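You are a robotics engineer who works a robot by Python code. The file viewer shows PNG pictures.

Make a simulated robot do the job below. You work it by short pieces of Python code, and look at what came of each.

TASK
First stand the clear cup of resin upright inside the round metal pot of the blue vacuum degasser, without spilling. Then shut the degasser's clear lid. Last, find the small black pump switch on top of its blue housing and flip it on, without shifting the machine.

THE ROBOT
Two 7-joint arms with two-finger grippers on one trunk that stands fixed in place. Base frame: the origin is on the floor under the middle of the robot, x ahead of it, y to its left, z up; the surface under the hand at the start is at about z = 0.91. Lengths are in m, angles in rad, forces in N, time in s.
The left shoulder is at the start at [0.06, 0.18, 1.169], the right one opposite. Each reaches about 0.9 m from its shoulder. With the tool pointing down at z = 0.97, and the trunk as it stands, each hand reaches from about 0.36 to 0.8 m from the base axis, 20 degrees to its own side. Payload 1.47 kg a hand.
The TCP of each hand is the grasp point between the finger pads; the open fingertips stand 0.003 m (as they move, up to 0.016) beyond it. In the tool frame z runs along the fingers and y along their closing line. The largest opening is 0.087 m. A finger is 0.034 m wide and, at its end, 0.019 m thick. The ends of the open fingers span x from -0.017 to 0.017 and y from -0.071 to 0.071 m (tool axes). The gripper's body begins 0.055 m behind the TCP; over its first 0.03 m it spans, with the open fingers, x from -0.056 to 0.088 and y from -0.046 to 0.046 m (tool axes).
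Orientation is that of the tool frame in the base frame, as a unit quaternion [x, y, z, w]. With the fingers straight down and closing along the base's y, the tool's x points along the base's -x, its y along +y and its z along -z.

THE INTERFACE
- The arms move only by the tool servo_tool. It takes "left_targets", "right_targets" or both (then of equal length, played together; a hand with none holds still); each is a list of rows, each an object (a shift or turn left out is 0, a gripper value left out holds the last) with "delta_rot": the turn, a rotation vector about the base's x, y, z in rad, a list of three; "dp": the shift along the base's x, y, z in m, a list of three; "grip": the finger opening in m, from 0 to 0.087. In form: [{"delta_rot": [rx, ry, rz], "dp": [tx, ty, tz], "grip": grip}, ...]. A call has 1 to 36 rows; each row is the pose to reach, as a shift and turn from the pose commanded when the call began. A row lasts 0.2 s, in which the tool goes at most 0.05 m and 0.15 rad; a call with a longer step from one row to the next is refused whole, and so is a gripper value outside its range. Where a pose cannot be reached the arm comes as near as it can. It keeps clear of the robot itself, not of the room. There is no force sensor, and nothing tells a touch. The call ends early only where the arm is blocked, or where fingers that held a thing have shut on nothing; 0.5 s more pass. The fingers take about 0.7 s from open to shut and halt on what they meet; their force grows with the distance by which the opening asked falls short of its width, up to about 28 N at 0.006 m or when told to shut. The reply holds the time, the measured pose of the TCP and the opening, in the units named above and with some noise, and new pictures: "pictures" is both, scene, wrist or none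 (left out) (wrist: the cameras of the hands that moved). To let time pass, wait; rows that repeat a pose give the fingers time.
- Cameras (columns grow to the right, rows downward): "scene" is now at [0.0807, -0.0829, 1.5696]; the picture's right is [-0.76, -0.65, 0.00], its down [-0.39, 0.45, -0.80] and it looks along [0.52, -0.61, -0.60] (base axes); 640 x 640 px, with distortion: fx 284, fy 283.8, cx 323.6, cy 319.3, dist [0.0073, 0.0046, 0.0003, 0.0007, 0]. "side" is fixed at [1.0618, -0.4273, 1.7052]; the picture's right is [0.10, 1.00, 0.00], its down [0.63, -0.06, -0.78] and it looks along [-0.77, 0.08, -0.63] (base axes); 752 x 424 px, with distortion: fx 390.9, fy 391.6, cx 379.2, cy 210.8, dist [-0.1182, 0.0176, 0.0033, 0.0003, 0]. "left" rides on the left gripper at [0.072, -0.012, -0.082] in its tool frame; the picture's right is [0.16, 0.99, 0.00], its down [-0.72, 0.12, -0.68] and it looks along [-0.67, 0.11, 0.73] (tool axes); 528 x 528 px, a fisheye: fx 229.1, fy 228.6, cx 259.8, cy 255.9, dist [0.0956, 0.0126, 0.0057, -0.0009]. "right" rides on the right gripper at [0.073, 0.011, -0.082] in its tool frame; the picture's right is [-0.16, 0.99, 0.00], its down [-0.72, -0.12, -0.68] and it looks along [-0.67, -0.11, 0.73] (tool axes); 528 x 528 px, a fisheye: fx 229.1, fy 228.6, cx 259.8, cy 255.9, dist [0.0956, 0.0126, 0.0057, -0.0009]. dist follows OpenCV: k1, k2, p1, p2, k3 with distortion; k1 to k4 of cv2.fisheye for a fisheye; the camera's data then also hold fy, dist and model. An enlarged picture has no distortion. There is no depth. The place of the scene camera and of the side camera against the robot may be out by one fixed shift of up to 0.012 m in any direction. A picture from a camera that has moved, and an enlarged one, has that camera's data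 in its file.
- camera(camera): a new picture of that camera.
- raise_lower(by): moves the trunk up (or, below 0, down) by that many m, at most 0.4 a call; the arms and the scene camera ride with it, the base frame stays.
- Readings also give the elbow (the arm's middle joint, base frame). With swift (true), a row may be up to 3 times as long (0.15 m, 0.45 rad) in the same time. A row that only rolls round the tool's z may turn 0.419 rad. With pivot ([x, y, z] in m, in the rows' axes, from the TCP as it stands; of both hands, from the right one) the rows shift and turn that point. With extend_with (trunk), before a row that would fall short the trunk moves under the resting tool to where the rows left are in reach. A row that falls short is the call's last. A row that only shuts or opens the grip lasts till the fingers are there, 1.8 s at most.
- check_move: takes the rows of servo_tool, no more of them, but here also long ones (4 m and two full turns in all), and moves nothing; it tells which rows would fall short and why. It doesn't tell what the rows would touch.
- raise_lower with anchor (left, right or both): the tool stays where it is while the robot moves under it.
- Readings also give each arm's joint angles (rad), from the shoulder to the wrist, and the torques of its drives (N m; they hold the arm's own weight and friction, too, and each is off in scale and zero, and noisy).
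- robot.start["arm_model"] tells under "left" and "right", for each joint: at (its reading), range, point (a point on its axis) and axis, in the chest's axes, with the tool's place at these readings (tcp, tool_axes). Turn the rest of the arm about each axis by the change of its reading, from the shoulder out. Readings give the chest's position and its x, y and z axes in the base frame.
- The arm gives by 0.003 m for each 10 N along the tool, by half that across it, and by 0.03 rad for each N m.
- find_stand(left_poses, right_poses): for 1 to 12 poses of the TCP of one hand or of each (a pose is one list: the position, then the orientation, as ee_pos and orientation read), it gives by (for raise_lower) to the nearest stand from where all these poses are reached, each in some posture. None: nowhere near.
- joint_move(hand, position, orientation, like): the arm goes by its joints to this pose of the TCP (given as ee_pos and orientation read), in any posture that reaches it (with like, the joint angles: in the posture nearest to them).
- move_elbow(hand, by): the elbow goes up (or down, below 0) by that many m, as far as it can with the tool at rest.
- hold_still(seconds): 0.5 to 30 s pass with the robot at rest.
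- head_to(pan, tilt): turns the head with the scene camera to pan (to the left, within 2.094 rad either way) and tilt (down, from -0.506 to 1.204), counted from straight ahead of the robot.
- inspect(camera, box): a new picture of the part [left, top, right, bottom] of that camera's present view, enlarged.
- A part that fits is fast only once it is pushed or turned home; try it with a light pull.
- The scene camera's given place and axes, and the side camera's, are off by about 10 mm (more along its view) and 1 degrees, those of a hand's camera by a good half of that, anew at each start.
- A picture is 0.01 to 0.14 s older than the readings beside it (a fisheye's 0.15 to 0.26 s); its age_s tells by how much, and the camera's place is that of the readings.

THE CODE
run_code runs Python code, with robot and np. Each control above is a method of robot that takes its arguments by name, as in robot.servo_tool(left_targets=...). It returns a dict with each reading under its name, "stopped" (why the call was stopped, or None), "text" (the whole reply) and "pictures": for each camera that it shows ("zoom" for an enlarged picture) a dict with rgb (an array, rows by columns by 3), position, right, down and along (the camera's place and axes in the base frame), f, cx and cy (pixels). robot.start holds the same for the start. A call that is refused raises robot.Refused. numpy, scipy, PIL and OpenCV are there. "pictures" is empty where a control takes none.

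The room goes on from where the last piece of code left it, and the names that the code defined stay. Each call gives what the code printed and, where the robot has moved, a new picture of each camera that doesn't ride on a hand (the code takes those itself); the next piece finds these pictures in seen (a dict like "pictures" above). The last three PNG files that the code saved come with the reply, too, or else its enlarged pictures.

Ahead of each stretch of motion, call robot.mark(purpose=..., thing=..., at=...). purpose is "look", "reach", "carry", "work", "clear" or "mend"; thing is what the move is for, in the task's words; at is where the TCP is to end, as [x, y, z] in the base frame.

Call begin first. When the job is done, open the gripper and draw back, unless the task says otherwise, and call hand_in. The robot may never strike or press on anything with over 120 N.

Request:
begin()

```text
The code runs in /workdir/runs/start0.
time_s: 0.0
left_ee_pos: [0.3192, -0.0361, 1.458]
left_orientation: [0.0, 1.0, 0.0, 0.0]
left_opening: 0.0868
left_joint angles: [-1.019, 0.213, -0.079, 1.381, -0.194, 1.829, 0.916]
left_joint torques: [-2.48, -7.45, 1.87, -6.78, 0.04, -0.07, 0.01]
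left_elbow: [0.1236, 0.2103, 1.5288]
right_ee_pos: [0.3091, -0.3468, 1.4964]
right_orientation: [0.001, 1.0, 0.0, -0.001]
right_opening: 0.087
right_joint angles: [0.565, -0.23, 0.447, 1.312, -0.271, 1.977, -0.241]
right_joint torques: [-1.91, -7.72, 2.65, -7.09, 0.22, -0.02, 0.06]
right_elbow: [0.0264, -0.2654, 1.5235]
trunk travel left (down, up): [-0.169, 0.061]
chest position: [0.0298, 0.0007, 1.1685]
chest axes: [[1.0, -0.0004, 0.0], [0.0004, 1.0, 0.0], [0.0, 0.0, 1.0]]
head pan, tilt: [-0.864, 0.639]
at 0 s; pictures: scene, side
```

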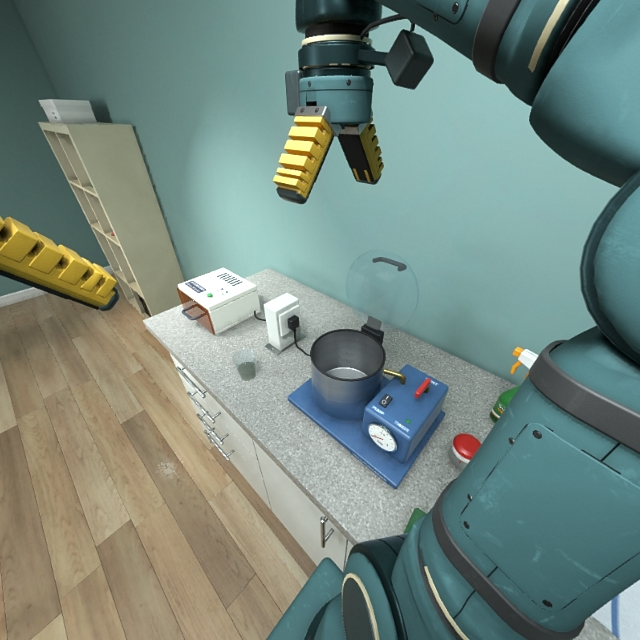

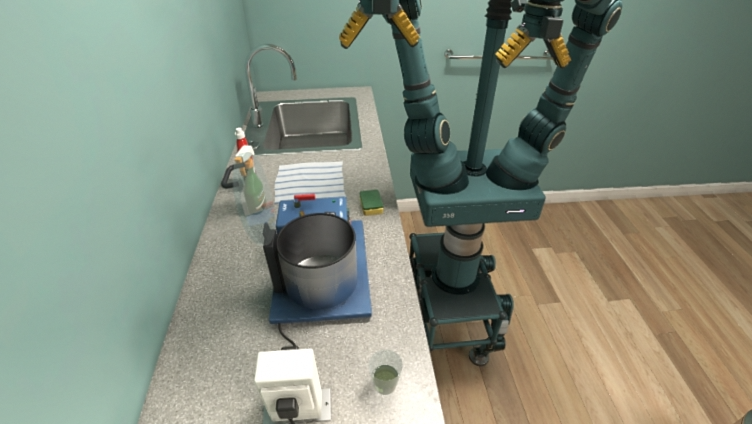

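```python
from PIL import Image
import json
print(robot.start.keys())
print(robot.start['arm_model'])
for k,v in robot.start['pictures'].items():
    print(k,{a:b for a,b in v.items() if a!='rgb'})
z1=robot.inspect(camera='scene',box=[270,235,470,435]);
z2=robot.inspect(camera='scene',box=[205,325,285,405]);
z3=robot.inspect(camera='side',box=[230,170,390,330]);
print(z1['text'])
print({a:b for a,b in z1['pictures']['zoom'].items() if a!='rgb'}, z1['pictures']['zoom']['rgb'].shape)
```

```text
dict_keys(['stopped', 'text', 'time_s', 'left_ee_pos', 'left_orientation', 'left_opening', 'left_joint angles', 'left_joint torques', 'left_elbow', 'right_ee_pos', 'right_orientation', 'right_opening', 'right_joint angles', 'right_joint torques', 'right_elbow', 'trunk travel left (down, up)', 'chest position', 'chest axes', 'head pan, tilt', 'pictures', 'arm_model'])
{'left': {'at': [-1.01945, 0.21363, -0.07906, 1.38056, -0.19338, 1.82928, 0.91647], 'range': [[-2.25147, 2.25147], [-1.46608, 2.05949], [-2.56563, 2.56563], [0.03491, 2.56563], [-2.86234, 2.86234], [-2.00713, 2.00713], [-3.00197, 3.00197]], 'point': [[0.03, 0.1229, -0.1556], [0.03, 0.1797, 0.0], [0.0421, 0.1978, 0.107], [0.0921, 0.2094, 0.3594], [0.1553, 0.1388, 0.4225], [0.2897, -0.0365, 0.481], [0.2897, -0.0365, 0.411]], 'axis': [[0.0, 0.3429, 0.9394], [0.8518, 0.4921, -0.1796], [-0.111, -0.1655, -0.98], [0.8087, 0.5581, -0.1859], [-0.5882, 0.7671, -0.256], [0.7936, 0.6085, 0.0], [-0.0002, 0.0003, 1.0]], 'slides': [False, False, False, False, False, False, False], 'tcp': [0.2897, -0.0365, 0.2886], 'tool_axes': [[-1.0, 0.0002, -0.0002], [0.0002, 1.0, -0.0003], [0.0002, -0.0003, -1.0]]}, 'right': {'at': [0.56549, -0.22951, 0.44628, 1.31301, -0.27088, 1.97676, -0.24173], 'range': [[-2.25147, 2.25147], [-1.46608, 2.05949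], [-2.56563, 2.56563], [0.03491, 2.56563], [-2.86234, 2.86234], [-2.00713, 2.00713], [-3.00197, 3.00197]], 'point': [[0.03, -0.1229, -0.1556], [0.03, -0.1797, 0.0], [0.009, -0.2037, 0.1045], [-0.0034, -0.2659, 0.3541], [0.0762, -0.296, 0.4297], [0.28, -0.3464, 0.52], [0.28, -0.3463, 0.45]], 'axis': [[0.0, 0.3429, -0.9394], [0.5358, 0.7932, 0.2895], [-0.1921, -0.2194, 0.9565], [0.1285, 0.9607, 0.2461], [0.8918, -0.2205, 0.395], [0.2399, 0.9708, 0.0004], [0.0002, 0.0003, -1.0]], 'slides': [False, False, False, False, False, False, False], 'tcp': [0.28, -0.3463, 0.3276], 'tool_axes': [[-1.0, 0.0006, -0.0002], [0.0006, 1.0, 0.0003], [0.0002, 0.0003, -1.0]]}}
scene {'position': array([ 0.0807, -0.0829,  1.5696]), 'right': array([-0.7607, -0.6491,  0.    ]), 'down': array([-0.3869,  0.4533, -0.803 ]), 'along': array([ 0.5213, -0.6108, -0.596 ]), 'f': 284.0, 'cx': 323.6, 'cy': 319.3, 'fy': 283.8, 'dist': array([0.0073, 0.0046, 0.0003, 0.0007, 0.    ]), 'model': 'radial', 'age_s': 0.033}
right {'position': array([ 0.2364, -0.3346,  1.5792]), 'right': array([1.581e-01, 9.874e-01, 7.000e-04]), 'down': array([ 0.7237, -0.1163,  0.6802]), 'along': array([ 0.6718, -0.107 , -0.733 ]), 'f': 229.1, 'cx': 259.8, 'cy': 255.9, 'fy': 228.6, 'dist': array([ 0.0956,  0.0126,  0.0057, -0.0009]), 'model': 'fisheye', 'age_s': 0.22}
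left {'position': array([ 0.2477, -0.0485,  1.5402]), 'right': array([-1.569e-01,  9.876e-01,  7.000e-04]), 'down': array([0.7232, 0.1144, 0.6812]), 'along': array([ 0.6727,  0.1073, -0.7321]), 'f': 229.1, 'cx': 259.8, 'cy': 255.9, 'fy': 228.6, 'dist': array([ 0.0956,  0.0126,  0.0057, -0.0009]), 'model': 'fisheye', 'age_s': 0.253}
side {'position': array([ 1.0618, -0.4273,  1.7052]), 'right': array([0.0991, 0.9951, 0.    ]), 'down': array([ 0.628 , -0.0626, -0.7757]), 'along': array([-0.7719,  0.0769, -0.6311]), 'f': 390.9, 'cx': 379.2, 'cy': 210.8, 'fy': 391.6, 'dist': array([-0.1182,  0.0176,  0.0033,  0.0003,  0.    ]), 'model': 'radial', 'age_s': 0.074}
3.20 times; it has an f, cx and cy of its own
{'position': array([ 0.0807, -0.0829,  1.5696]), 'right': array([-0.7607, -0.6491,  0.    ]), 'down': array([-0.3869,  0.4533, -0.803 ]), 'along': array([ 0.5213, -0.6108, -0.596 ]), 'f': 909.0, 'cx': 172.2, 'cy': 269.9, 'age_s': 0.033} (640, 640, 3)
at 0 s; pictures: 002_zoom.png, 003_zoom.png, 004_zoom.png
```

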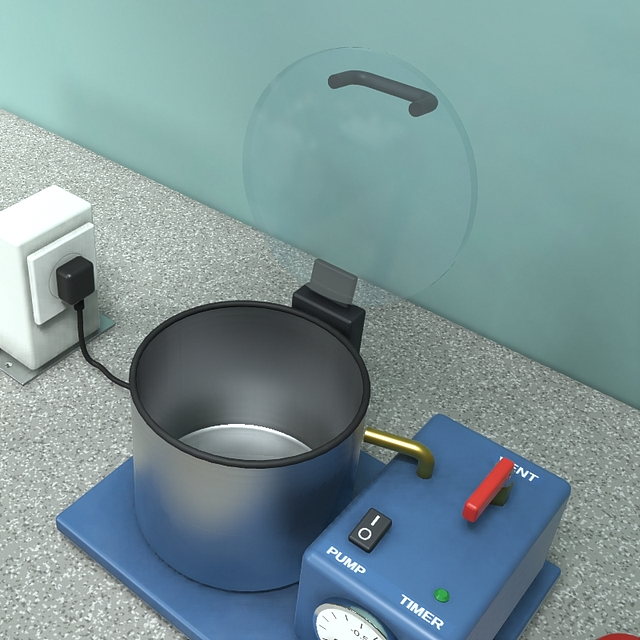

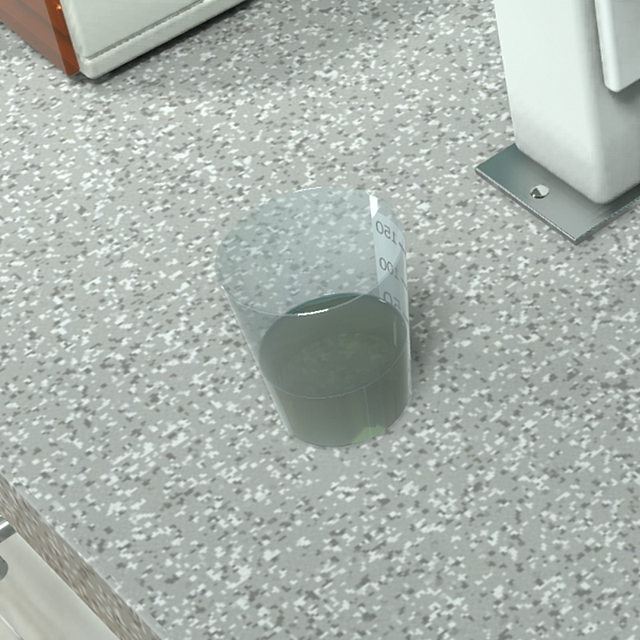

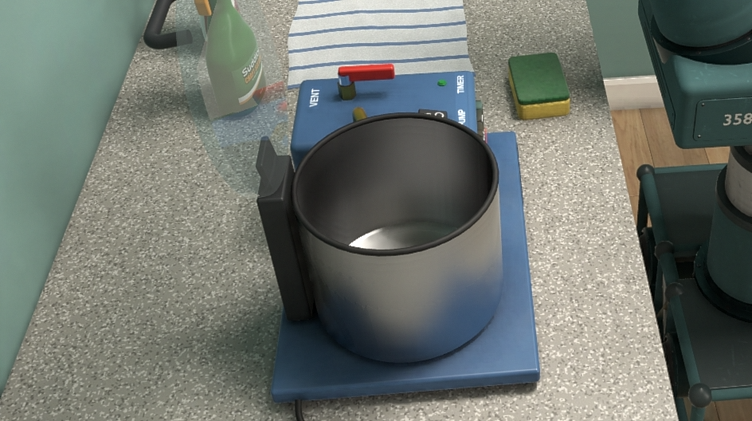

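```python
import cv2
P0=robot.start['pictures']
Image.fromarray(np.hstack([P0['left']['rgb'],P0['right']['rgb']])).save('hands.png')
Z1=z1['pictures']['zoom'];Z2=z2['pictures']['zoom'];Z3=z3['pictures']['zoom']
Z4=robot.inspect(camera='side',box=[346,333,426,413])['pictures']['zoom']
Z5=robot.inspect(camera='side',box=[195,130,335,270])['pictures']['zoom']
Image.fromarray(Z4['rgb']).save('z4.png');Image.fromarray(Z5['rgb']).save('z5.png')
def ray(c,u,v):
    K=np.array([[c['f'],0,c['cx']],[0,c.get('fy',c['f']),c['cy']],[0,0,1.]])
    p=np.array([[[u,v]]],float)
    if c.get('model')=='fisheye': q=cv2.fisheye.undistortPoints(p,K,np.array(c['dist']))[0,0]
    elif c.get('model')=='radial': q=cv2.undistortPoints(p,K,np.array(c['dist']))[0,0]
    else: q=[(u-c['cx'])/c['f'],(v-c['cy'])/c.get('fy',c['f'])]
    d=q[0]*np.array(c['right'])+q[1]*np.array(c['down'])+np.array(c['along'])
    return np.array(c['position']),d/np.linalg.norm(d)
def proj(c,P):
    P=np.atleast_2d(P)-np.array(c['position'])
    Q=np.stack([P@c['right'],P@c['down'],P@c['along']],1)
    K=np.array([[c['f'],0,c['cx']],[0,c.get('fy',c['f']),c['cy']],[0,0,1.]])
    if c.get('model')=='fisheye': return cv2.fisheye.projectPoints(Q[None],np.zeros(3),np.zeros(3),K,np.array(c['dist']))[0][0]
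    D=np.array(c['dist']) if c.get('model')=='radial' else np.zeros(5)
    return cv2.projectPoints(Q,np.zeros(3),np.zeros(3),K,D)[0][:,0]
def onz(c,u,v,z):
    o,d=ray(c,u,v);return o+d*(z-o[2])/d[2]
def tri(*obs):
    A=np.zeros((3,3));b=np.zeros(3);rs=[ray(*o) for o in obs]
    for o,d in rs:
        M=np.eye(3)-np.outer(d,d);A+=M;b+=M@o
    p=np.linalg.solve(A,b)
    return p,[round(float(np.linalg.norm(np.cross(p-o,d))),4) for o,d in rs]
np.set_printoptions(precision=4,suppress=True)
print('led',tri((Z1,441,595),(Z3,441,83)))
print('plate corner',tri((Z1,56,519),(Z3,538,371)))
```

```text
led (array([ 0.178 , -0.4719,  1.0293]), [0.0025, 0.0025])
plate corner (array([ 0.4881, -0.396 ,  0.9233]), [0.0065, 0.0065])
at 0 s; pictures: hands.png, z4.png, z5.png
```

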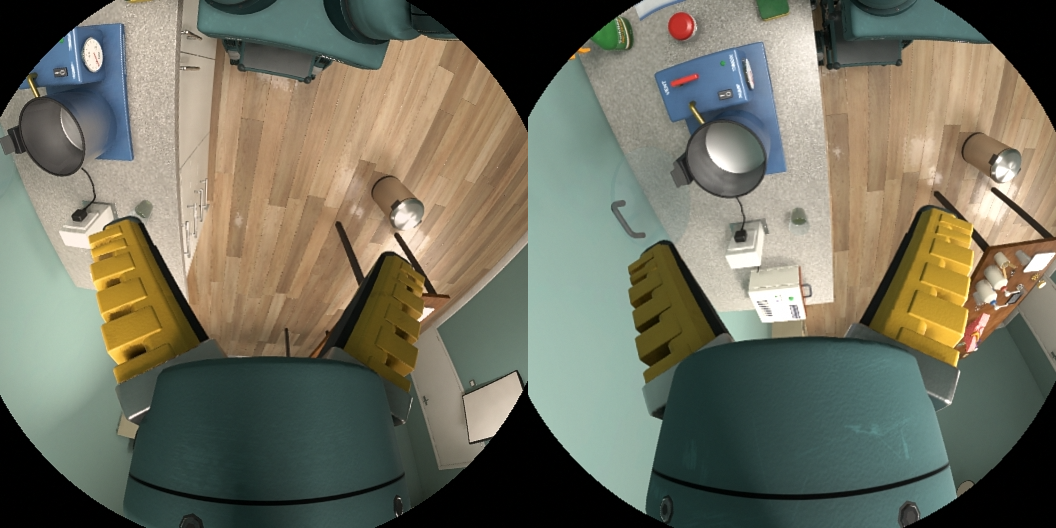

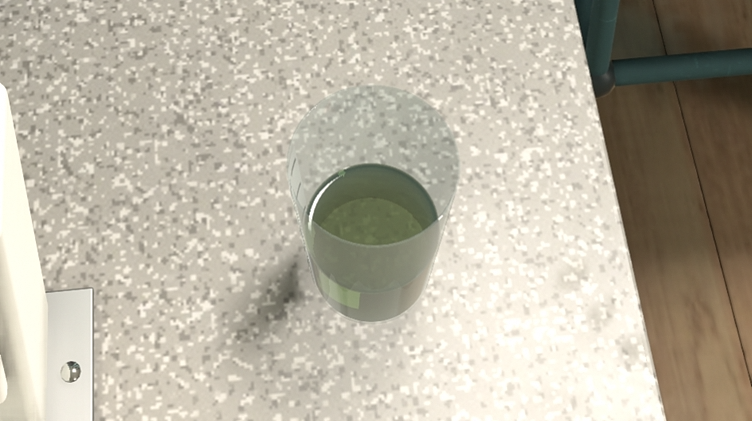

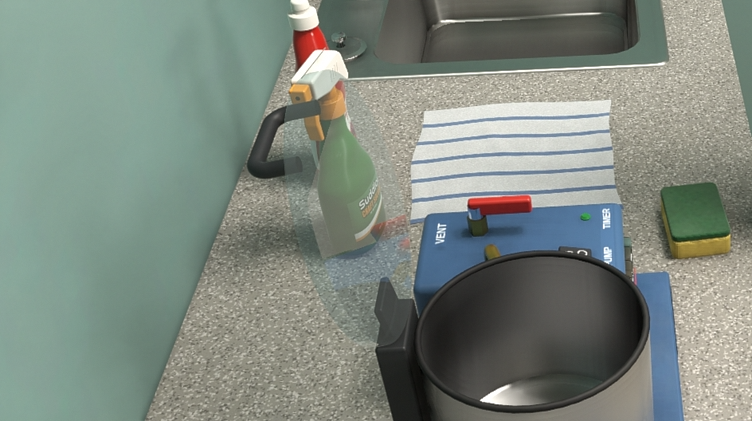

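```python
Z6=robot.inspect(camera='right',box=[110,30,280,210])['pictures']['zoom']
Z7=robot.inspect(camera='right',box=[50,120,200,270])['pictures']['zoom']
Z8=robot.inspect(camera='left',box=[0,20,170,230])['pictures']['zoom']
for z in (Z6,Z7,Z8): print({a:b for a,b in z.items() if a!='rgb'}, z['rgb'].shape)
for i,z in zip((6,7,8),(Z6,Z7,Z8)): Image.fromarray(z['rgb']).resize((1056,1056),Image.LANCZOS).save(f'z{i}.png')
```

```text
{'position': array([ 0.2364, -0.3346,  1.5792]), 'right': array([0.1581, 0.9874, 0.0007]), 'down': array([ 0.7237, -0.1163,  0.6802]), 'along': array([ 0.6718, -0.107 , -0.733 ]), 'f': 421.0, 'cx': 442.8, 'cy': 613.4, 'age_s': 0.22} (528, 528, 3)
{'position': array([ 0.2364, -0.3346,  1.5792]), 'right': array([0.1581, 0.9874, 0.0007]), 'down': array([ 0.7237, -0.1163,  0.6802]), 'along': array([ 0.6718, -0.107 , -0.733 ]), 'f': 529.4, 'cx': 668.4, 'cy': 460.4, 'age_s': 0.22} (528, 528, 3)
{'position': array([ 0.2477, -0.0485,  1.5402]), 'right': array([-0.1569,  0.9876,  0.0007]), 'down': array([0.7232, 0.1144, 0.6812]), 'along': array([ 0.6727,  0.1073, -0.7321]), 'f': 260.5, 'cx': 558.5, 'cy': 558.5, 'age_s': 0.253} (528, 528, 3)
at 0 s; pictures: z6.png, z7.png, z8.png
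```

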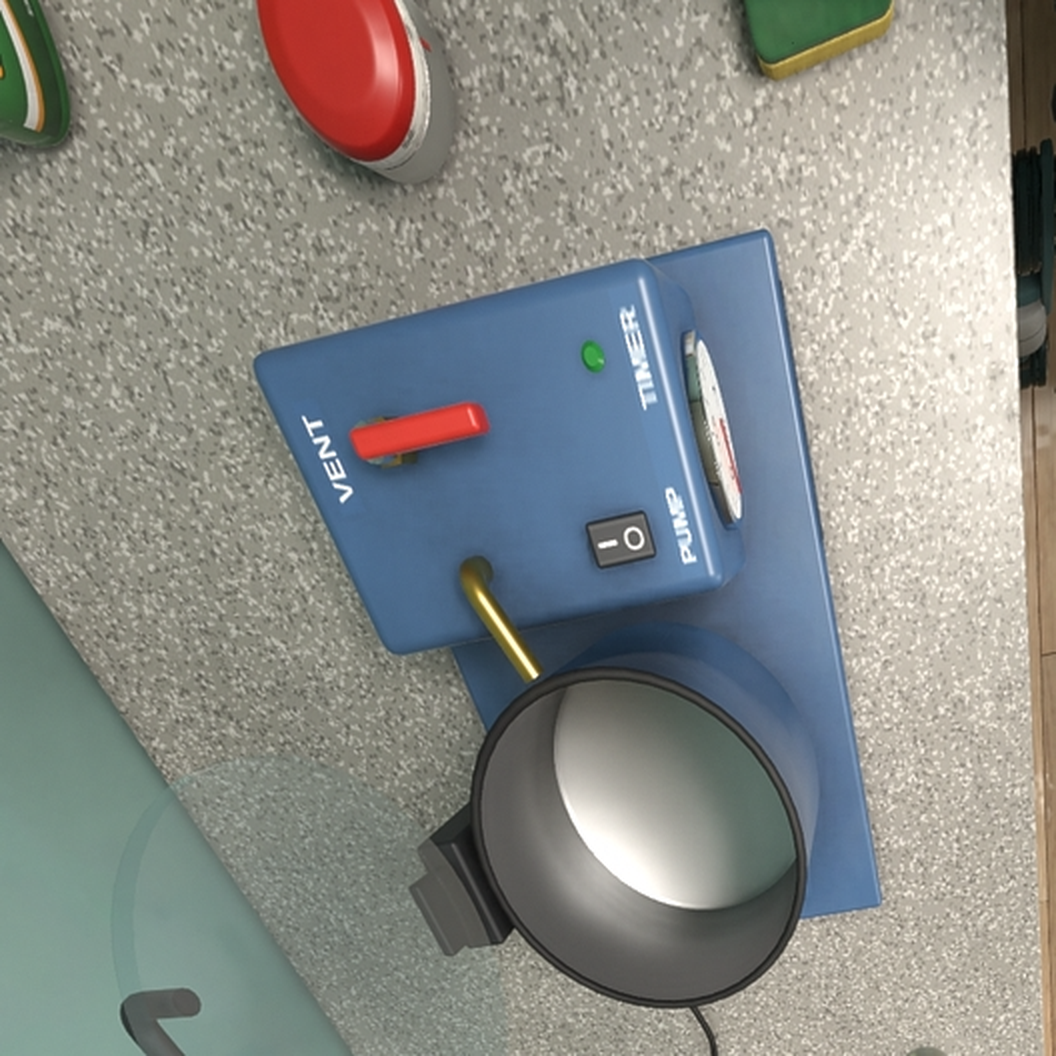

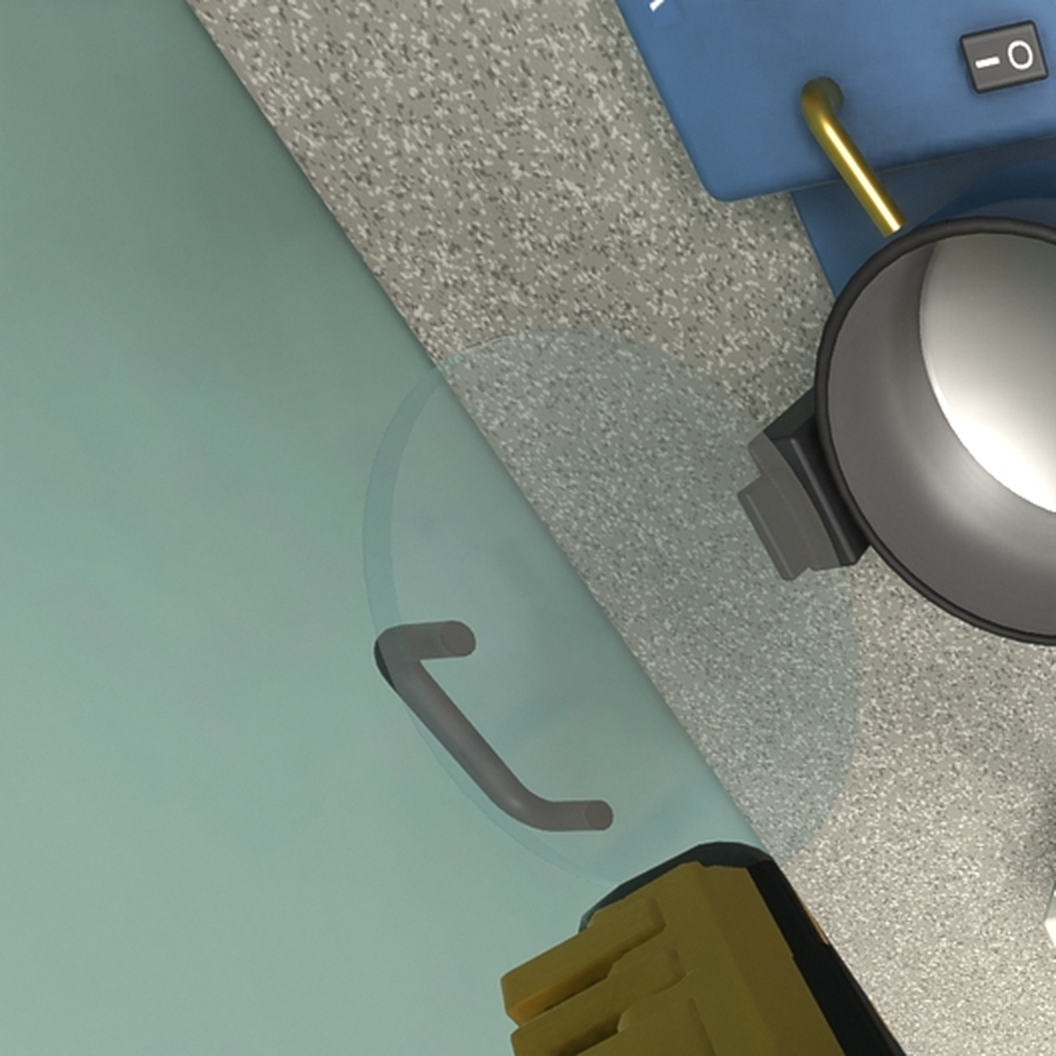

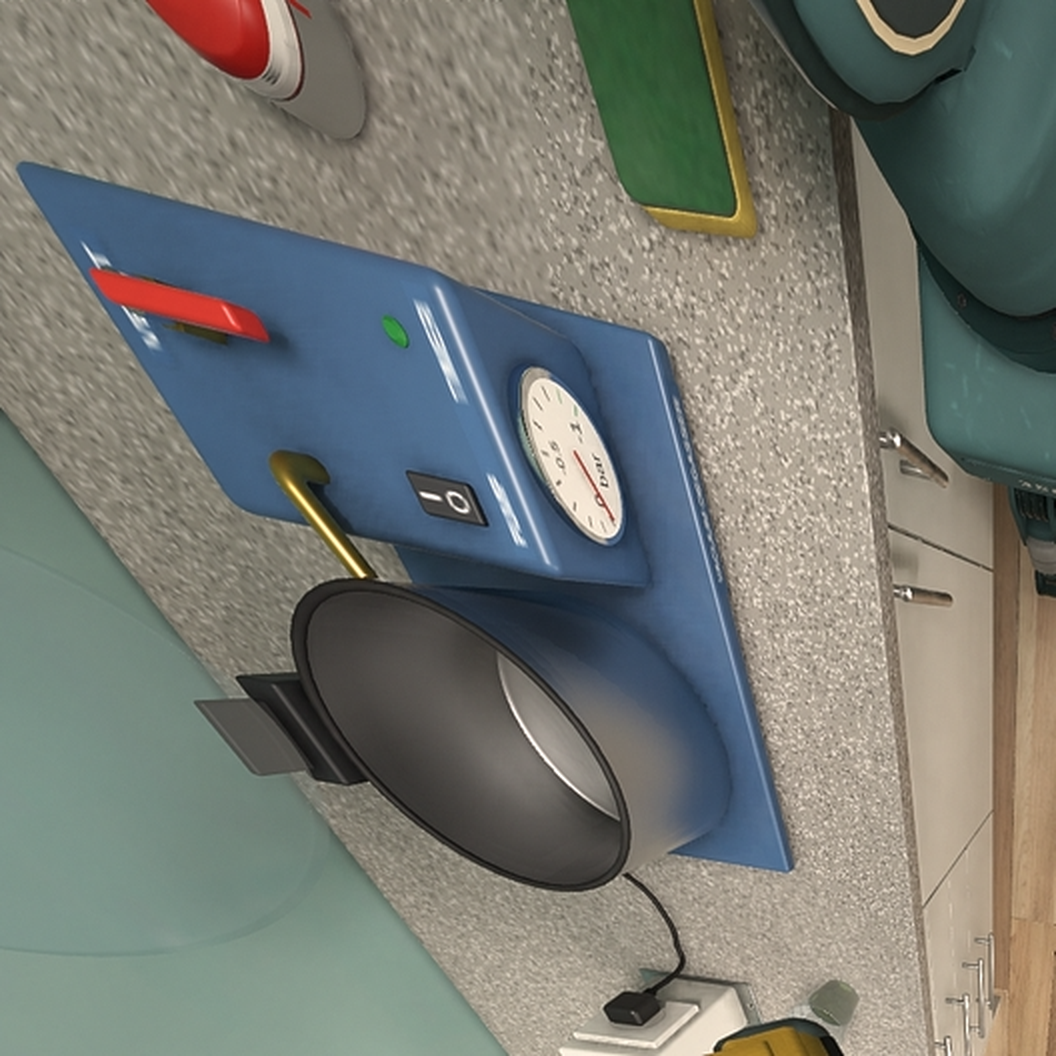

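```python
def h(z,u,v): return (z,(u+.5)/2-.5,(v+.5)/2-.5)
feat={
'led':[(Z1,441,595),(Z3,441,83),h(Z6,593,356),h(Z8,396,331)],
'O':[(Z1,365,533),(Z3,439,115),h(Z6,634,538),h(Z8,458,502)],
'pc':[(Z1,56,519),(Z3,539,371),h(Z6,879,906),h(Z8,789,870)],
'pc2':[(Z3,515,132),h(Z6,767,231),h(Z8,650,333)],
'hA':[(Z1,416,110),h(Z7,457,638),(Z5,314,107)],
'hB':[(Z1,335,82),h(Z7,598,815),(Z5,297,165)],
}
for k,o in feat.items(): print(k,tri(*o))
Z9=robot.inspect(camera='scene',box=[360,375,414,429])['pictures']['zoom']
Z10=robot.inspect(camera='right',box=[200,180,290,270])['pictures']['zoom']
Z11=robot.inspect(camera='scene',box=[340,240,450,350])['pictures']['zoom']
```

```text
led (array([ 0.1836, -0.4671,  1.03  ]), [0.009, 0.0029, 0.0065, 0.0061])
O (array([ 0.2473, -0.4701,  1.0378]), [0.0111, 0.0018, 0.0068, 0.0068])
pc (array([ 0.4928, -0.3882,  0.9253]), [0.0152, 0.0011, 0.0076, 0.0087])
pc2 (array([ 0.1488, -0.3845,  0.9225]), [0.0049, 0.0034, 0.0026])
hA (array([ 0.3444, -0.6457,  1.2687]), [0.0119, 0.0117, 0.0004])
hB (array([ 0.415 , -0.6452,  1.2692]), [0.0138, 0.0126, 0.0019])
at 0 s; pictures: 010_zoom.png, 011_zoom.png, 012_zoom.png
```

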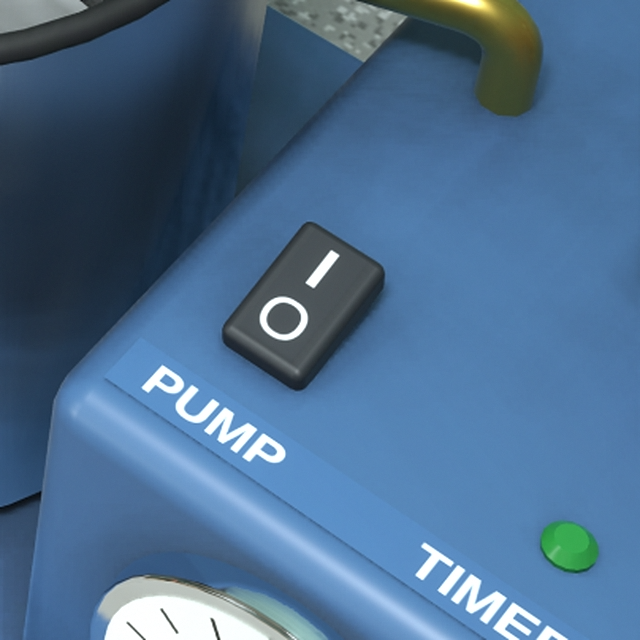

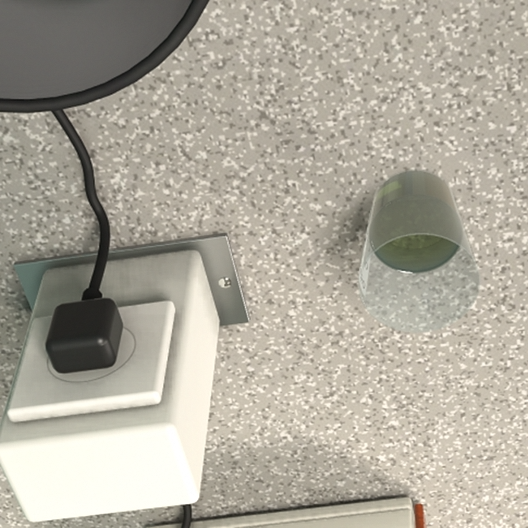

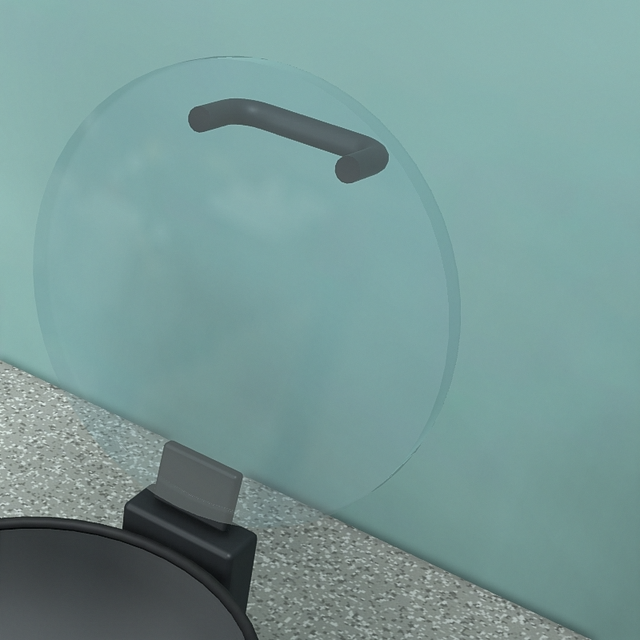

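```python
def zoom_at(cam,P,half,base=None):
    c=base if base is not None else P0[cam]
    u,v=proj(c,P)[0];H,W=c['rgb'].shape[:2]
    hw=half*W/H
    box=[int(max(0,u-hw)),int(max(0,v-half)),int(min(W,u+hw)),int(min(H,v+half))]
    return robot.inspect(camera=cam,box=box)['pictures']['zoom']
def ortho(c,cen,size,res,z=None):
    n=int(size/res);g=(np.arange(n)-n/2)*res
    X,Y=np.meshgrid(cen[0]+g,cen[1]-g)
    uv=proj(c,np.stack([X.ravel(),Y.ravel(),np.full(X.size,cen[2])],1)).reshape(n,n,2).astype(np.float32)
    return cv2.remap(c['rgb'],uv[...,0],uv[...,1],cv2.INTER_LINEAR)
spots=[(0.56,-0.40),(0.54,-0.50),(0.42,-0.335),(0.24,-0.335),(0.69,-0.40),(0.55,-0.68),(0.08,-0.42),(0.25,-0.72),(0.55,-0.32),(0.12,-0.68)]
ZS={}
rows=[]
for cam in ['scene','side','right','left']:
    r=[]
    for i,s in enumerate(spots):
        P=np.array([*s,0.91])
        try:
            z=zoom_at(cam,P,36);ZS[cam,i]=z
            r.append(ortho(z,P,0.1,0.0005))
        except Exception as e:
            print(cam,i,e);r.append(np.zeros((200,200,3),np.uint8))
    rows.append(np.hstack(r))
Image.fromarray(np.vstack(rows)).save('orth.png')
```

```text
at 0 s; pictures: orth.png
```

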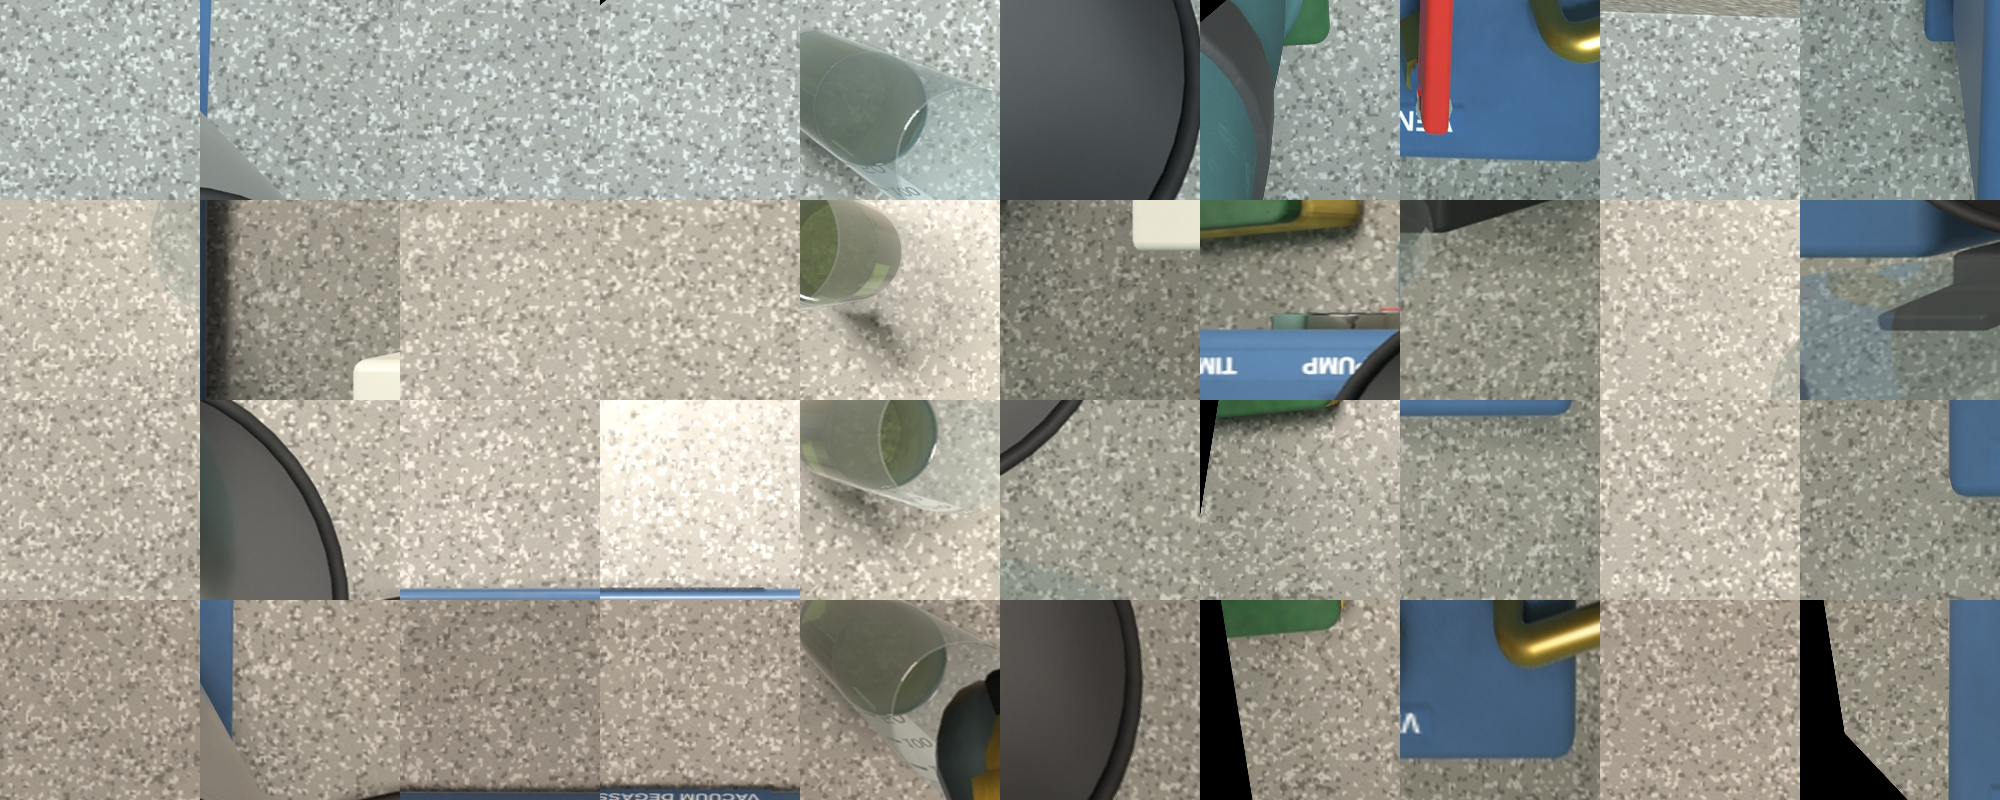

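```python
from scipy.spatial.transform import Rotation as Rot
from scipy.optimize import least_squares
spots+= [(0.8,-0.36),(0.8,-0.75),(0.45,-0.8),(0.05,-0.75),(0.13,-0.32)]
for cam in ['scene','side','right','left']:
    for i,s in enumerate(spots):
        if (cam,i) not in ZS:
            try: ZS[cam,i]=zoom_at(cam,np.array([*s,0.91]),36)
            except Exception as e: print(cam,i,e)
def hp(im):
    g=cv2.cvtColor(im,cv2.COLOR_RGB2GRAY).astype(np.float32)
    return cv2.GaussianBlur(g,(0,0),1.2)-cv2.GaussianBlur(g,(0,0),6)
def match(zA,zB,P,ts=0.04,ss=0.12,res=0.0005):
    a=hp(ortho(zA,P,ts,res));b=hp(ortho(zB,P,ss,res))
    m=cv2.matchTemplate(b,a,cv2.TM_CCOEFF_NORMED);_,mx,_,(x,y)=cv2.minMaxLoc(m)
    fx,fy=x,y
    if 0<x<m.shape[1]-1 and 0<y<m.shape[0]-1:
        fx+=.5*(m[y,x-1]-m[y,x+1])/(m[y,x-1]-2*m[y,x]+m[y,x+1]);fy+=.5*(m[y-1,x]-m[y+1,x])/(m[y-1,x]-2*m[y,x]+m[y+1,x])
    off=(b.shape[0]-a.shape[0])/2
    return P+np.array([(fx-off)*res,-(fy-off)*res,0]),mx
tracks=[]
cams=['right','side','scene','left']
for i,s in enumerate(spots):
    P=np.array([*s,0.91]);best=[]
    for ref in cams:
        if (ref,i) not in ZS: continue
        t=[(ref,ZS[ref,i],*proj(ZS[ref,i],P)[0])];inf=[]
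        for c in cams:
            if c==ref or (c,i) not in ZS: continue
            Q,mx=match(ZS[ref,i],ZS[c,i],P)
            if mx>0.75: t.append((c,ZS[c,i],*proj(ZS[c,i],Q)[0]));inf.append((c,np.round((Q-P)[:2]*1000,1).tolist(),round(mx,2)))
        if len(t)>len(best): best=t;bi=(ref,inf)
    print(i,s,bi)
    tracks.append(best)
```

```text
side 11 428 is not a number from 0 to 424
0 (0.56, -0.4) ('right', [('side', [7.1, -11.1], 0.98), ('scene', [-12.7, -21.1], 0.83), ('left', [3.5, 2.5], 0.98)])
1 (0.54, -0.5) ('side', [('scene', [-22.7, -8.9], 0.83), ('left', [-4.2, 13.9], 0.95)])
2 (0.42, -0.335) ('right', [('side', [7.7, -11.1], 0.96), ('scene', [-9.1, -16.5], 0.88), ('left', [4.2, 2.7], 0.96)])
3 (0.24, -0.335) ('right', [('side', [8.8, -11.0], 0.94), ('scene', [-7.9, -10.2], 0.84), ('left', [4.6, 3.6], 0.95)])
4 (0.69, -0.4) ('right', [])
5 (0.55, -0.68) ('right', [('side', [6.1, -10.2], 0.96)])
6 (0.08, -0.42) ('right', [('left', [4.0, 4.6], 0.98)])
7 (0.25, -0.72) ('right', [('side', [6.9, -8.8], 0.97)])
8 (0.55, -0.32) ('right', [('side', [7.7, -11.1], 0.97), ('scene', [-9.3, -20.9], 0.86), ('left', [4.8, 2.5], 0.97)])
9 (0.12, -0.68) ('right', [('scene', [-20.3, -4.1], 0.83), ('left', [2.7, 6.9], 0.93)])
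10 (0.8, -0.36) ('scene', [('right', [11.5, 29.9], 0.85), ('left', [15.7, 31.1], 0.9)])
11 (0.8, -0.75) ('right', [('scene', [-28.2, -26.5], 0.84)])
12 (0.45, -0.8) ('right', [('side', [5.7, -9.4], 0.97)])
13 (0.05, -0.75) ('left', [('right', [-40.0, 40.0], 1.0), ('side', [-40.0, 40.0], 1.0), ('scene', [-40.0, 40.0], 1.0)])
14 (0.13, -0.32) ('right', [('side', [10.0, -10.9], 0.97), ('scene', [-7.0, -6.5], 0.79), ('left', [4.4, 3.8], 0.97)])
at 0 s; pictures: 069_zoom.png, 070_zoom.png, 071_zoom.png
```

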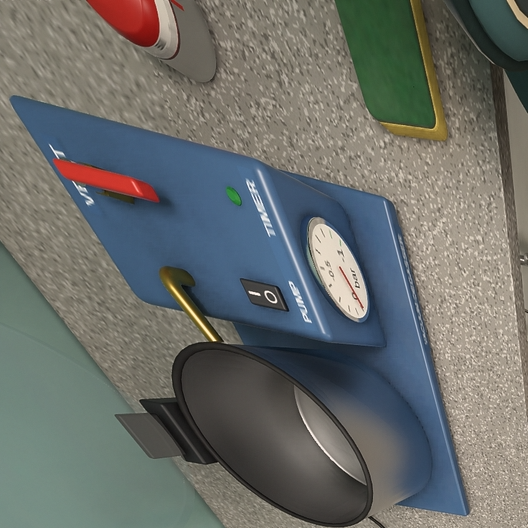

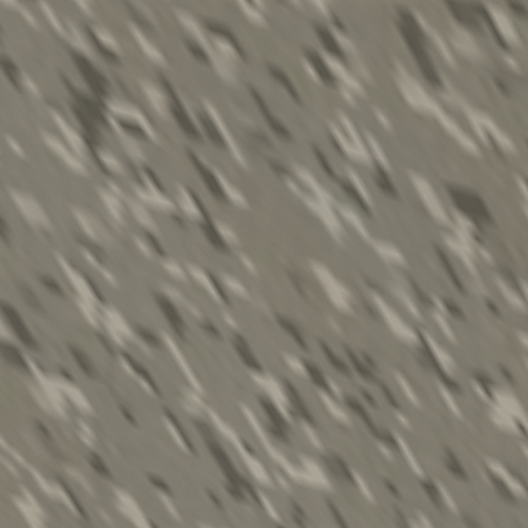

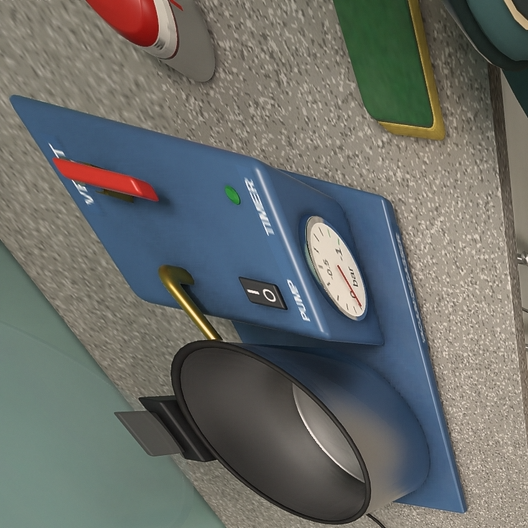

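```python
for z,n in [(Z1,'scene'),(Z2,'scene'),(Z3,'side'),(Z4,'side'),(Z5,'side'),(Z6,'right'),(Z7,'right'),(Z8,'left'),(Z9,'scene'),(Z10,'right'),(Z11,'scene')]: z['cam']=n
for (c,i),z in ZS.items(): z['cam']=c
for c in P0: P0[c]['cam']=c
def corr(z,x):
    R=np.stack([z['right'],z['down'],z['along']],1);U,_,V=np.linalg.svd(R);R=U@V
    R2=R@Rot.from_rotvec(x[3:6]).as_matrix()
    d=dict(z);d['position']=np.array(z['position'])+R@x[:3];d['right'],d['down'],d['along']=R2.T
    return d
plane_tr=[[(z,u,v) for _,z,u,v in t] for i,t in enumerate(tracks) if len(t)>1 and i!=13]
feat['hA'][0]=(Z11,346,170);feat['hB'][0]=(Z11,199,119)
feat['O'][0]=(Z9,283,319);feat['led'][0]=(Z9,570,543)
feat['screw']=[(Z2,540,191),(Z4,70,371),(Z10,224.5,283)]
free_tr=[feat[k] for k in ['led','O','hA','hB','screw']]
def solve(plane_tr,free_tr):
    init=[tri(*t)[0][:2] for t in plane_tr]+[tri(*t)[0] for t in free_tr]
    x0=np.concatenate([np.zeros(24),[0.91]]+init)
    def res(x):
        C={c:x[6*i:6*i+6] for i,c in enumerate(cams)};r=[]
        for c in cams:
            sp,sr=(0.003,0.006) if c in('left','right') else (0.009,0.011)
            r+=list(C[c][:3]/sp)+list(C[c][3:]/sr)
        r.append((x[24]-0.91)/0.005);k=25
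        for t in plane_tr:
            P=np.array([x[k],x[k+1],x[24]]);k+=2
            for z,u,v in t:
                o,d=ray(corr(z,C[z['cam']]),u,v);r+=list(np.cross(P-o,d)/0.0004)
        for t in free_tr:
            P=x[k:k+3];k+=3
            for z,u,v in t:
                o,d=ray(corr(z,C[z['cam']]),u,v);r+=list(np.cross(P-o,d)/0.001)
        return np.array(r)
    s=least_squares(res,x0,loss='soft_l1',x_scale=0.01)
    return s
s=solve(plane_tr,free_tr);x=s.x
CC={c:x[6*i:6*i+6] for i,c in enumerate(cams)};print(CC,x[24],np.abs(s.fun).max(),s.cost)
def K(z): return corr(z,CC[z['cam']])
def T(*obs): return tri(*[(K(z),u,v) for z,u,v in obs])
for k,o in feat.items(): print(k,T(*o))
def fitcirc(obs,c0,r0):
    def res(p): return [np.linalg.norm(onz(K(z),u,v,p[2])[:2]-p[:2])-p[3] for z,u,v in obs]
    s=least_squares(res,[*c0,r0],x_scale=0.01);return s.x,np.abs(s.fun).max()
rim=[(Z1,130,378),(Z1,240,301),(Z1,370,390),(Z1,255,468),(Z1,160,326),(Z1,160,437),(Z3,293,190),(Z3,400,114),(Z3,498,175),(Z3,390,254),h(Z6,472,810),h(Z6,600,667),h(Z6,807,880),h(Z6,675,1007),h(Z8,290,640),h(Z8,357,577),h(Z8,631,835),h(Z8,570,891)]
print('pot rim outer',fitcirc(rim,[.38,-.5,1.07],.09))
floor=[h(Z6,554,750),h(Z6,567,690),h(Z6,590,845),h(Z6,700,909),h(Z6,790,868),(Z1,245,424),(Z1,185,436),(Z1,305,445),h(Z8,499,660),h(Z8,540,755),h(Z8,610,814),(Z3,350,243),(Z3,375,229)]
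print('pot floor',fitcirc(floor,[.38,-.5,.93],.08))
cuprim=[(Z2,216,258),(Z2,320,187),(Z2,408,240),(Z2,300,314),(Z4,288,165),(Z4,375,85),(Z4,460,165),(Z4,375,245),(Z10,360,280),(Z10,420,333),(Z10,480,283),(Z10,420,233)]
print('cup rim',fitcirc(cuprim,[.66,-.37,.99],.03))
cupb=[(Z2,340,447),(Z2,300,436),(Z2,395,424),(Z4,370,322),(Z4,330,304),(Z4,412,301),(Z10,412,170),(Z10,385,183),(Z10,440,180)]
print('cup bottom',fitcirc(cupb,[.66,-.37,.91],.025))
liq=[(Z4,372,163),(Z4,307,225),(Z4,438,225),(Z2,335,293),(Z2,259,350),(Z2,330,398),(Z10,415,272),(Z10,370,235),(Z10,461,235)]
print('liquid',fitcirc(liq,[.66,-.37,.94],.025))
```

```text
{'right': array([-0.0011,  0.0014,  0.0011, -0.0035, -0.0018,  0.0075]), 'side': array([ 0.0045, -0.0013, -0.0002,  0.0029,  0.0059,  0.0015]), 'scene': array([-0.0048,  0.0019, -0.0047,  0.0038, -0.0269, -0.0147]), 'left': array([ 0.0004, -0.0017, -0.0005, -0.0023, -0.0047, -0.0029])} 0.9109247392860156 2.442028205097019 7.027643027707125
led (array([ 0.19  , -0.4578,  1.0416]), [0.0005, 0.0002, 0.0004, 0.0003])
O (array([ 0.2525, -0.4607,  1.0481]), [0.0001, 0.0003, 0.0002, 0.0002])
pc (array([ 0.4956, -0.3804,  0.9338]), [0.0004, 0.0007, 0.0019, 0.0015])
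pc2 (array([ 0.1533, -0.3786,  0.9344]), [0.001, 0.0005, 0.0009])
hA (array([ 0.352 , -0.6325,  1.2761]), [0.0006, 0.0002, 0.0007])
hB (array([ 0.422 , -0.6326,  1.276 ]), [0.0001, 0.0002, 0.0003])
screw (array([ 0.6971, -0.491 ,  0.9157]), [0.0003, 0.0, 0.0003])
pot rim outer (array([ 0.3868, -0.498 ,  1.0874,  0.0924]), np.float64(0.0016819775383881824))
pot floor (array([ 0.3862, -0.4973,  0.9443,  0.0878]), np.float64(0.0014878320974107129))
cup rim (array([ 0.6638, -0.3665,  0.9917,  0.0338]), np.float64(0.0016123495700096913))
cup bottom (array([ 0.664 , -0.3672,  0.9083,  0.0225]), np.float64(0.0006925509671793957))
liquid (array([ 0.6636, -0.3662,  0.9422,  0.0271]), np.float64(0.0006489427517689488))
at 0 s; pictures: none, as the robot has not moved
```

```python
def insp(cam,box):
    z=robot.inspect(camera=cam,box=[int(b) for b in box])['pictures']['zoom'];z['cam']=cam;return z
G1=insp('side',[465,0,605,80]);G2=insp('scene',[250,10,450,210]);G3=insp('side',[325,0,435,62])
```

```text
at 0 s; pictures: 072_zoom.png, 073_zoom.png, 074_zoom.png
```

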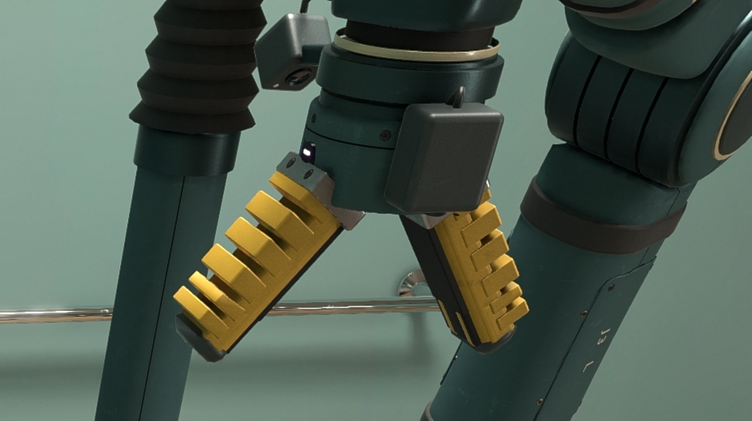

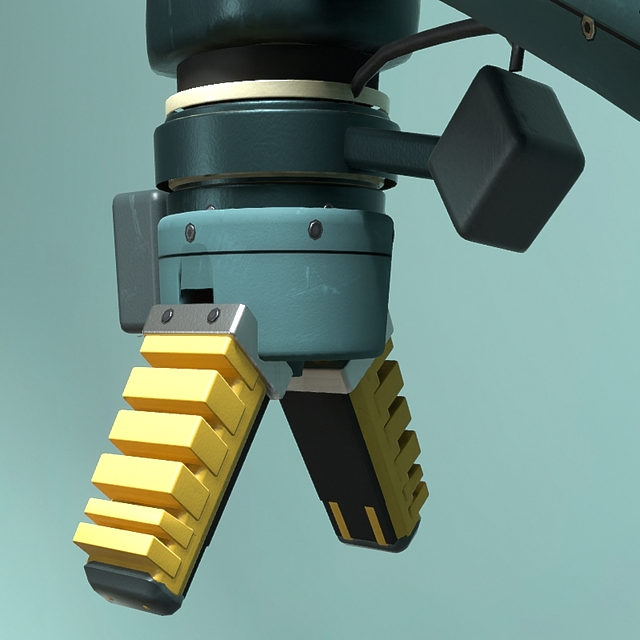

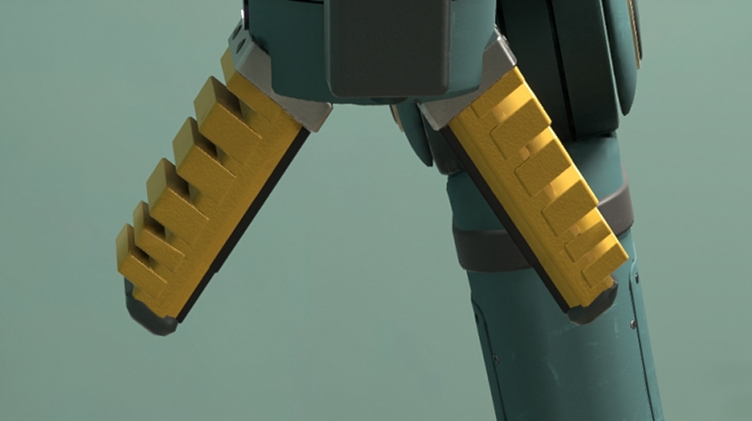

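```python
S=robot.start
pR=np.array(S['right_ee_pos']);RR=Rot.from_quat(S['right_orientation'])
pL=np.array(S['left_ee_pos']);RL=Rot.from_quat(S['left_orientation'])
def ontool(z,u,v,ax,val,p=pR,R=RR):
    o,d=ray(K(z),u,v);o=R.inv().apply(o-p);d=R.inv().apply(d)
    return o+d*(val-o[ax])/d[ax]
for n,(u,v) in dict(padtipL=(180,322),padstepL=(218,271),padrootL=(310,132),tipL=(163,335),tipoutL=(128,308),riboutL=(117,265),rib5=(196,108),padtipR=(566,312),padrootR=(440,129),tipR=(582,324),tipoutR=(617,295),riboutR=(628,258)).items():
    print(n,ontool(G3,u,v,0,-0.015))
for n,(u,v) in dict(padtipL=(225,353),padrootL=(343,229),tipL=(212,361),tipoutL=(177,328),padtipR=(478,345)).items():
    print('L',n,ontool(G1,u,v,0,-0.015,pL,RL))
for n,(u,v) in dict(boxbl=(328,95),boxbr=(448,95)).items(): print(n,ontool(G3,u,v,0,-0.054))
for n,(u,v) in dict(boxbl=(384,208),boxbr=(474,212),boxtl=(420,112),boxtr=(503,112)).items(): print(n,ontool(G1,u,v,0,-0.054,pL,RL))
for n,(u,v) in dict(c1=(522,252),c2=(585,165),c3=(548,85),c4=(487,66),c5=(430,160),c6=(462,235)).items(): print(n,ontool(G2,u,v,1,0.011),ontool(G2,u,v,1,0.025),ontool(G2,u,v,1,0.0))
```

```text
padtipL [-0.015  -0.0539 -0.0025]
padstepL [-0.015  -0.0422 -0.0162]
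padrootL [-0.015  -0.0151 -0.0523]
tipL [-0.015 -0.059  0.001]
tipoutL [-0.015  -0.0687 -0.0068]
riboutL [-0.015  -0.0712 -0.0186]
rib5 [-0.015  -0.0467 -0.059 ]
padtipR [-0.015   0.0603 -0.0023]
padrootR [-0.015   0.0216 -0.0524]
tipR [-0.015   0.0653  0.0012]
tipoutR [-0.015   0.0753 -0.0067]
riboutR [-0.015   0.0778 -0.0169]
L padtipL [-0.015  -0.0564 -0.0015]
L padrootL [-0.015  -0.0161 -0.0515]
L tipL [-0.015  -0.0615  0.0018]
L tipoutL [-0.015  -0.0804 -0.0129]
L padtipR [-0.015   0.0596 -0.0013]
boxbl [-0.054  -0.0134 -0.0695]
boxbr [-0.054   0.0185 -0.069 ]
boxbl [-0.054  -0.0211 -0.0695]
boxbr [-0.054   0.017  -0.0671]
boxtl [-0.054  -0.0165 -0.1038]
boxtr [-0.054   0.0172 -0.1032]
c1 [ 0.0876  0.011  -0.0862] [ 0.0952  0.025  -0.0855] [ 0.0816  0.     -0.0867]
c2 [ 0.1004  0.011  -0.1012] [ 0.1073  0.025  -0.0998] [ 0.0949  0.     -0.1024]
c3 [ 0.0882  0.011  -0.1156] [ 0.0958  0.025  -0.1134] [ 0.0823  0.     -0.1174]
c4 [ 0.0719  0.011  -0.1205] [ 0.0803  0.025  -0.118 ] [ 0.0652  0.     -0.1224]
c5 [ 0.0585  0.011  -0.1052] [ 0.0677  0.025  -0.1035] [ 0.0513  0.     -0.1065]
c6 [ 0.0701  0.011  -0.0901] [ 0.0787  0.025  -0.0893] [ 0.0634  0.     -0.0908]
at 0 s; pictures: none, as the robot has not moved
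```

```python
H1=insp('scene',[362,240,422,300]);H2=insp('side',[205,150,276,190+10]);H3=insp('right',[72,185,132,245])
for i,z in enumerate((H1,H2,H3)): print(z['rgb'].shape)
```

```text
(640, 640, 3)
(421, 752, 3)
(528, 528, 3)
at 0 s; pictures: 075_zoom.png, 076_zoom.png, 077_zoom.png
```

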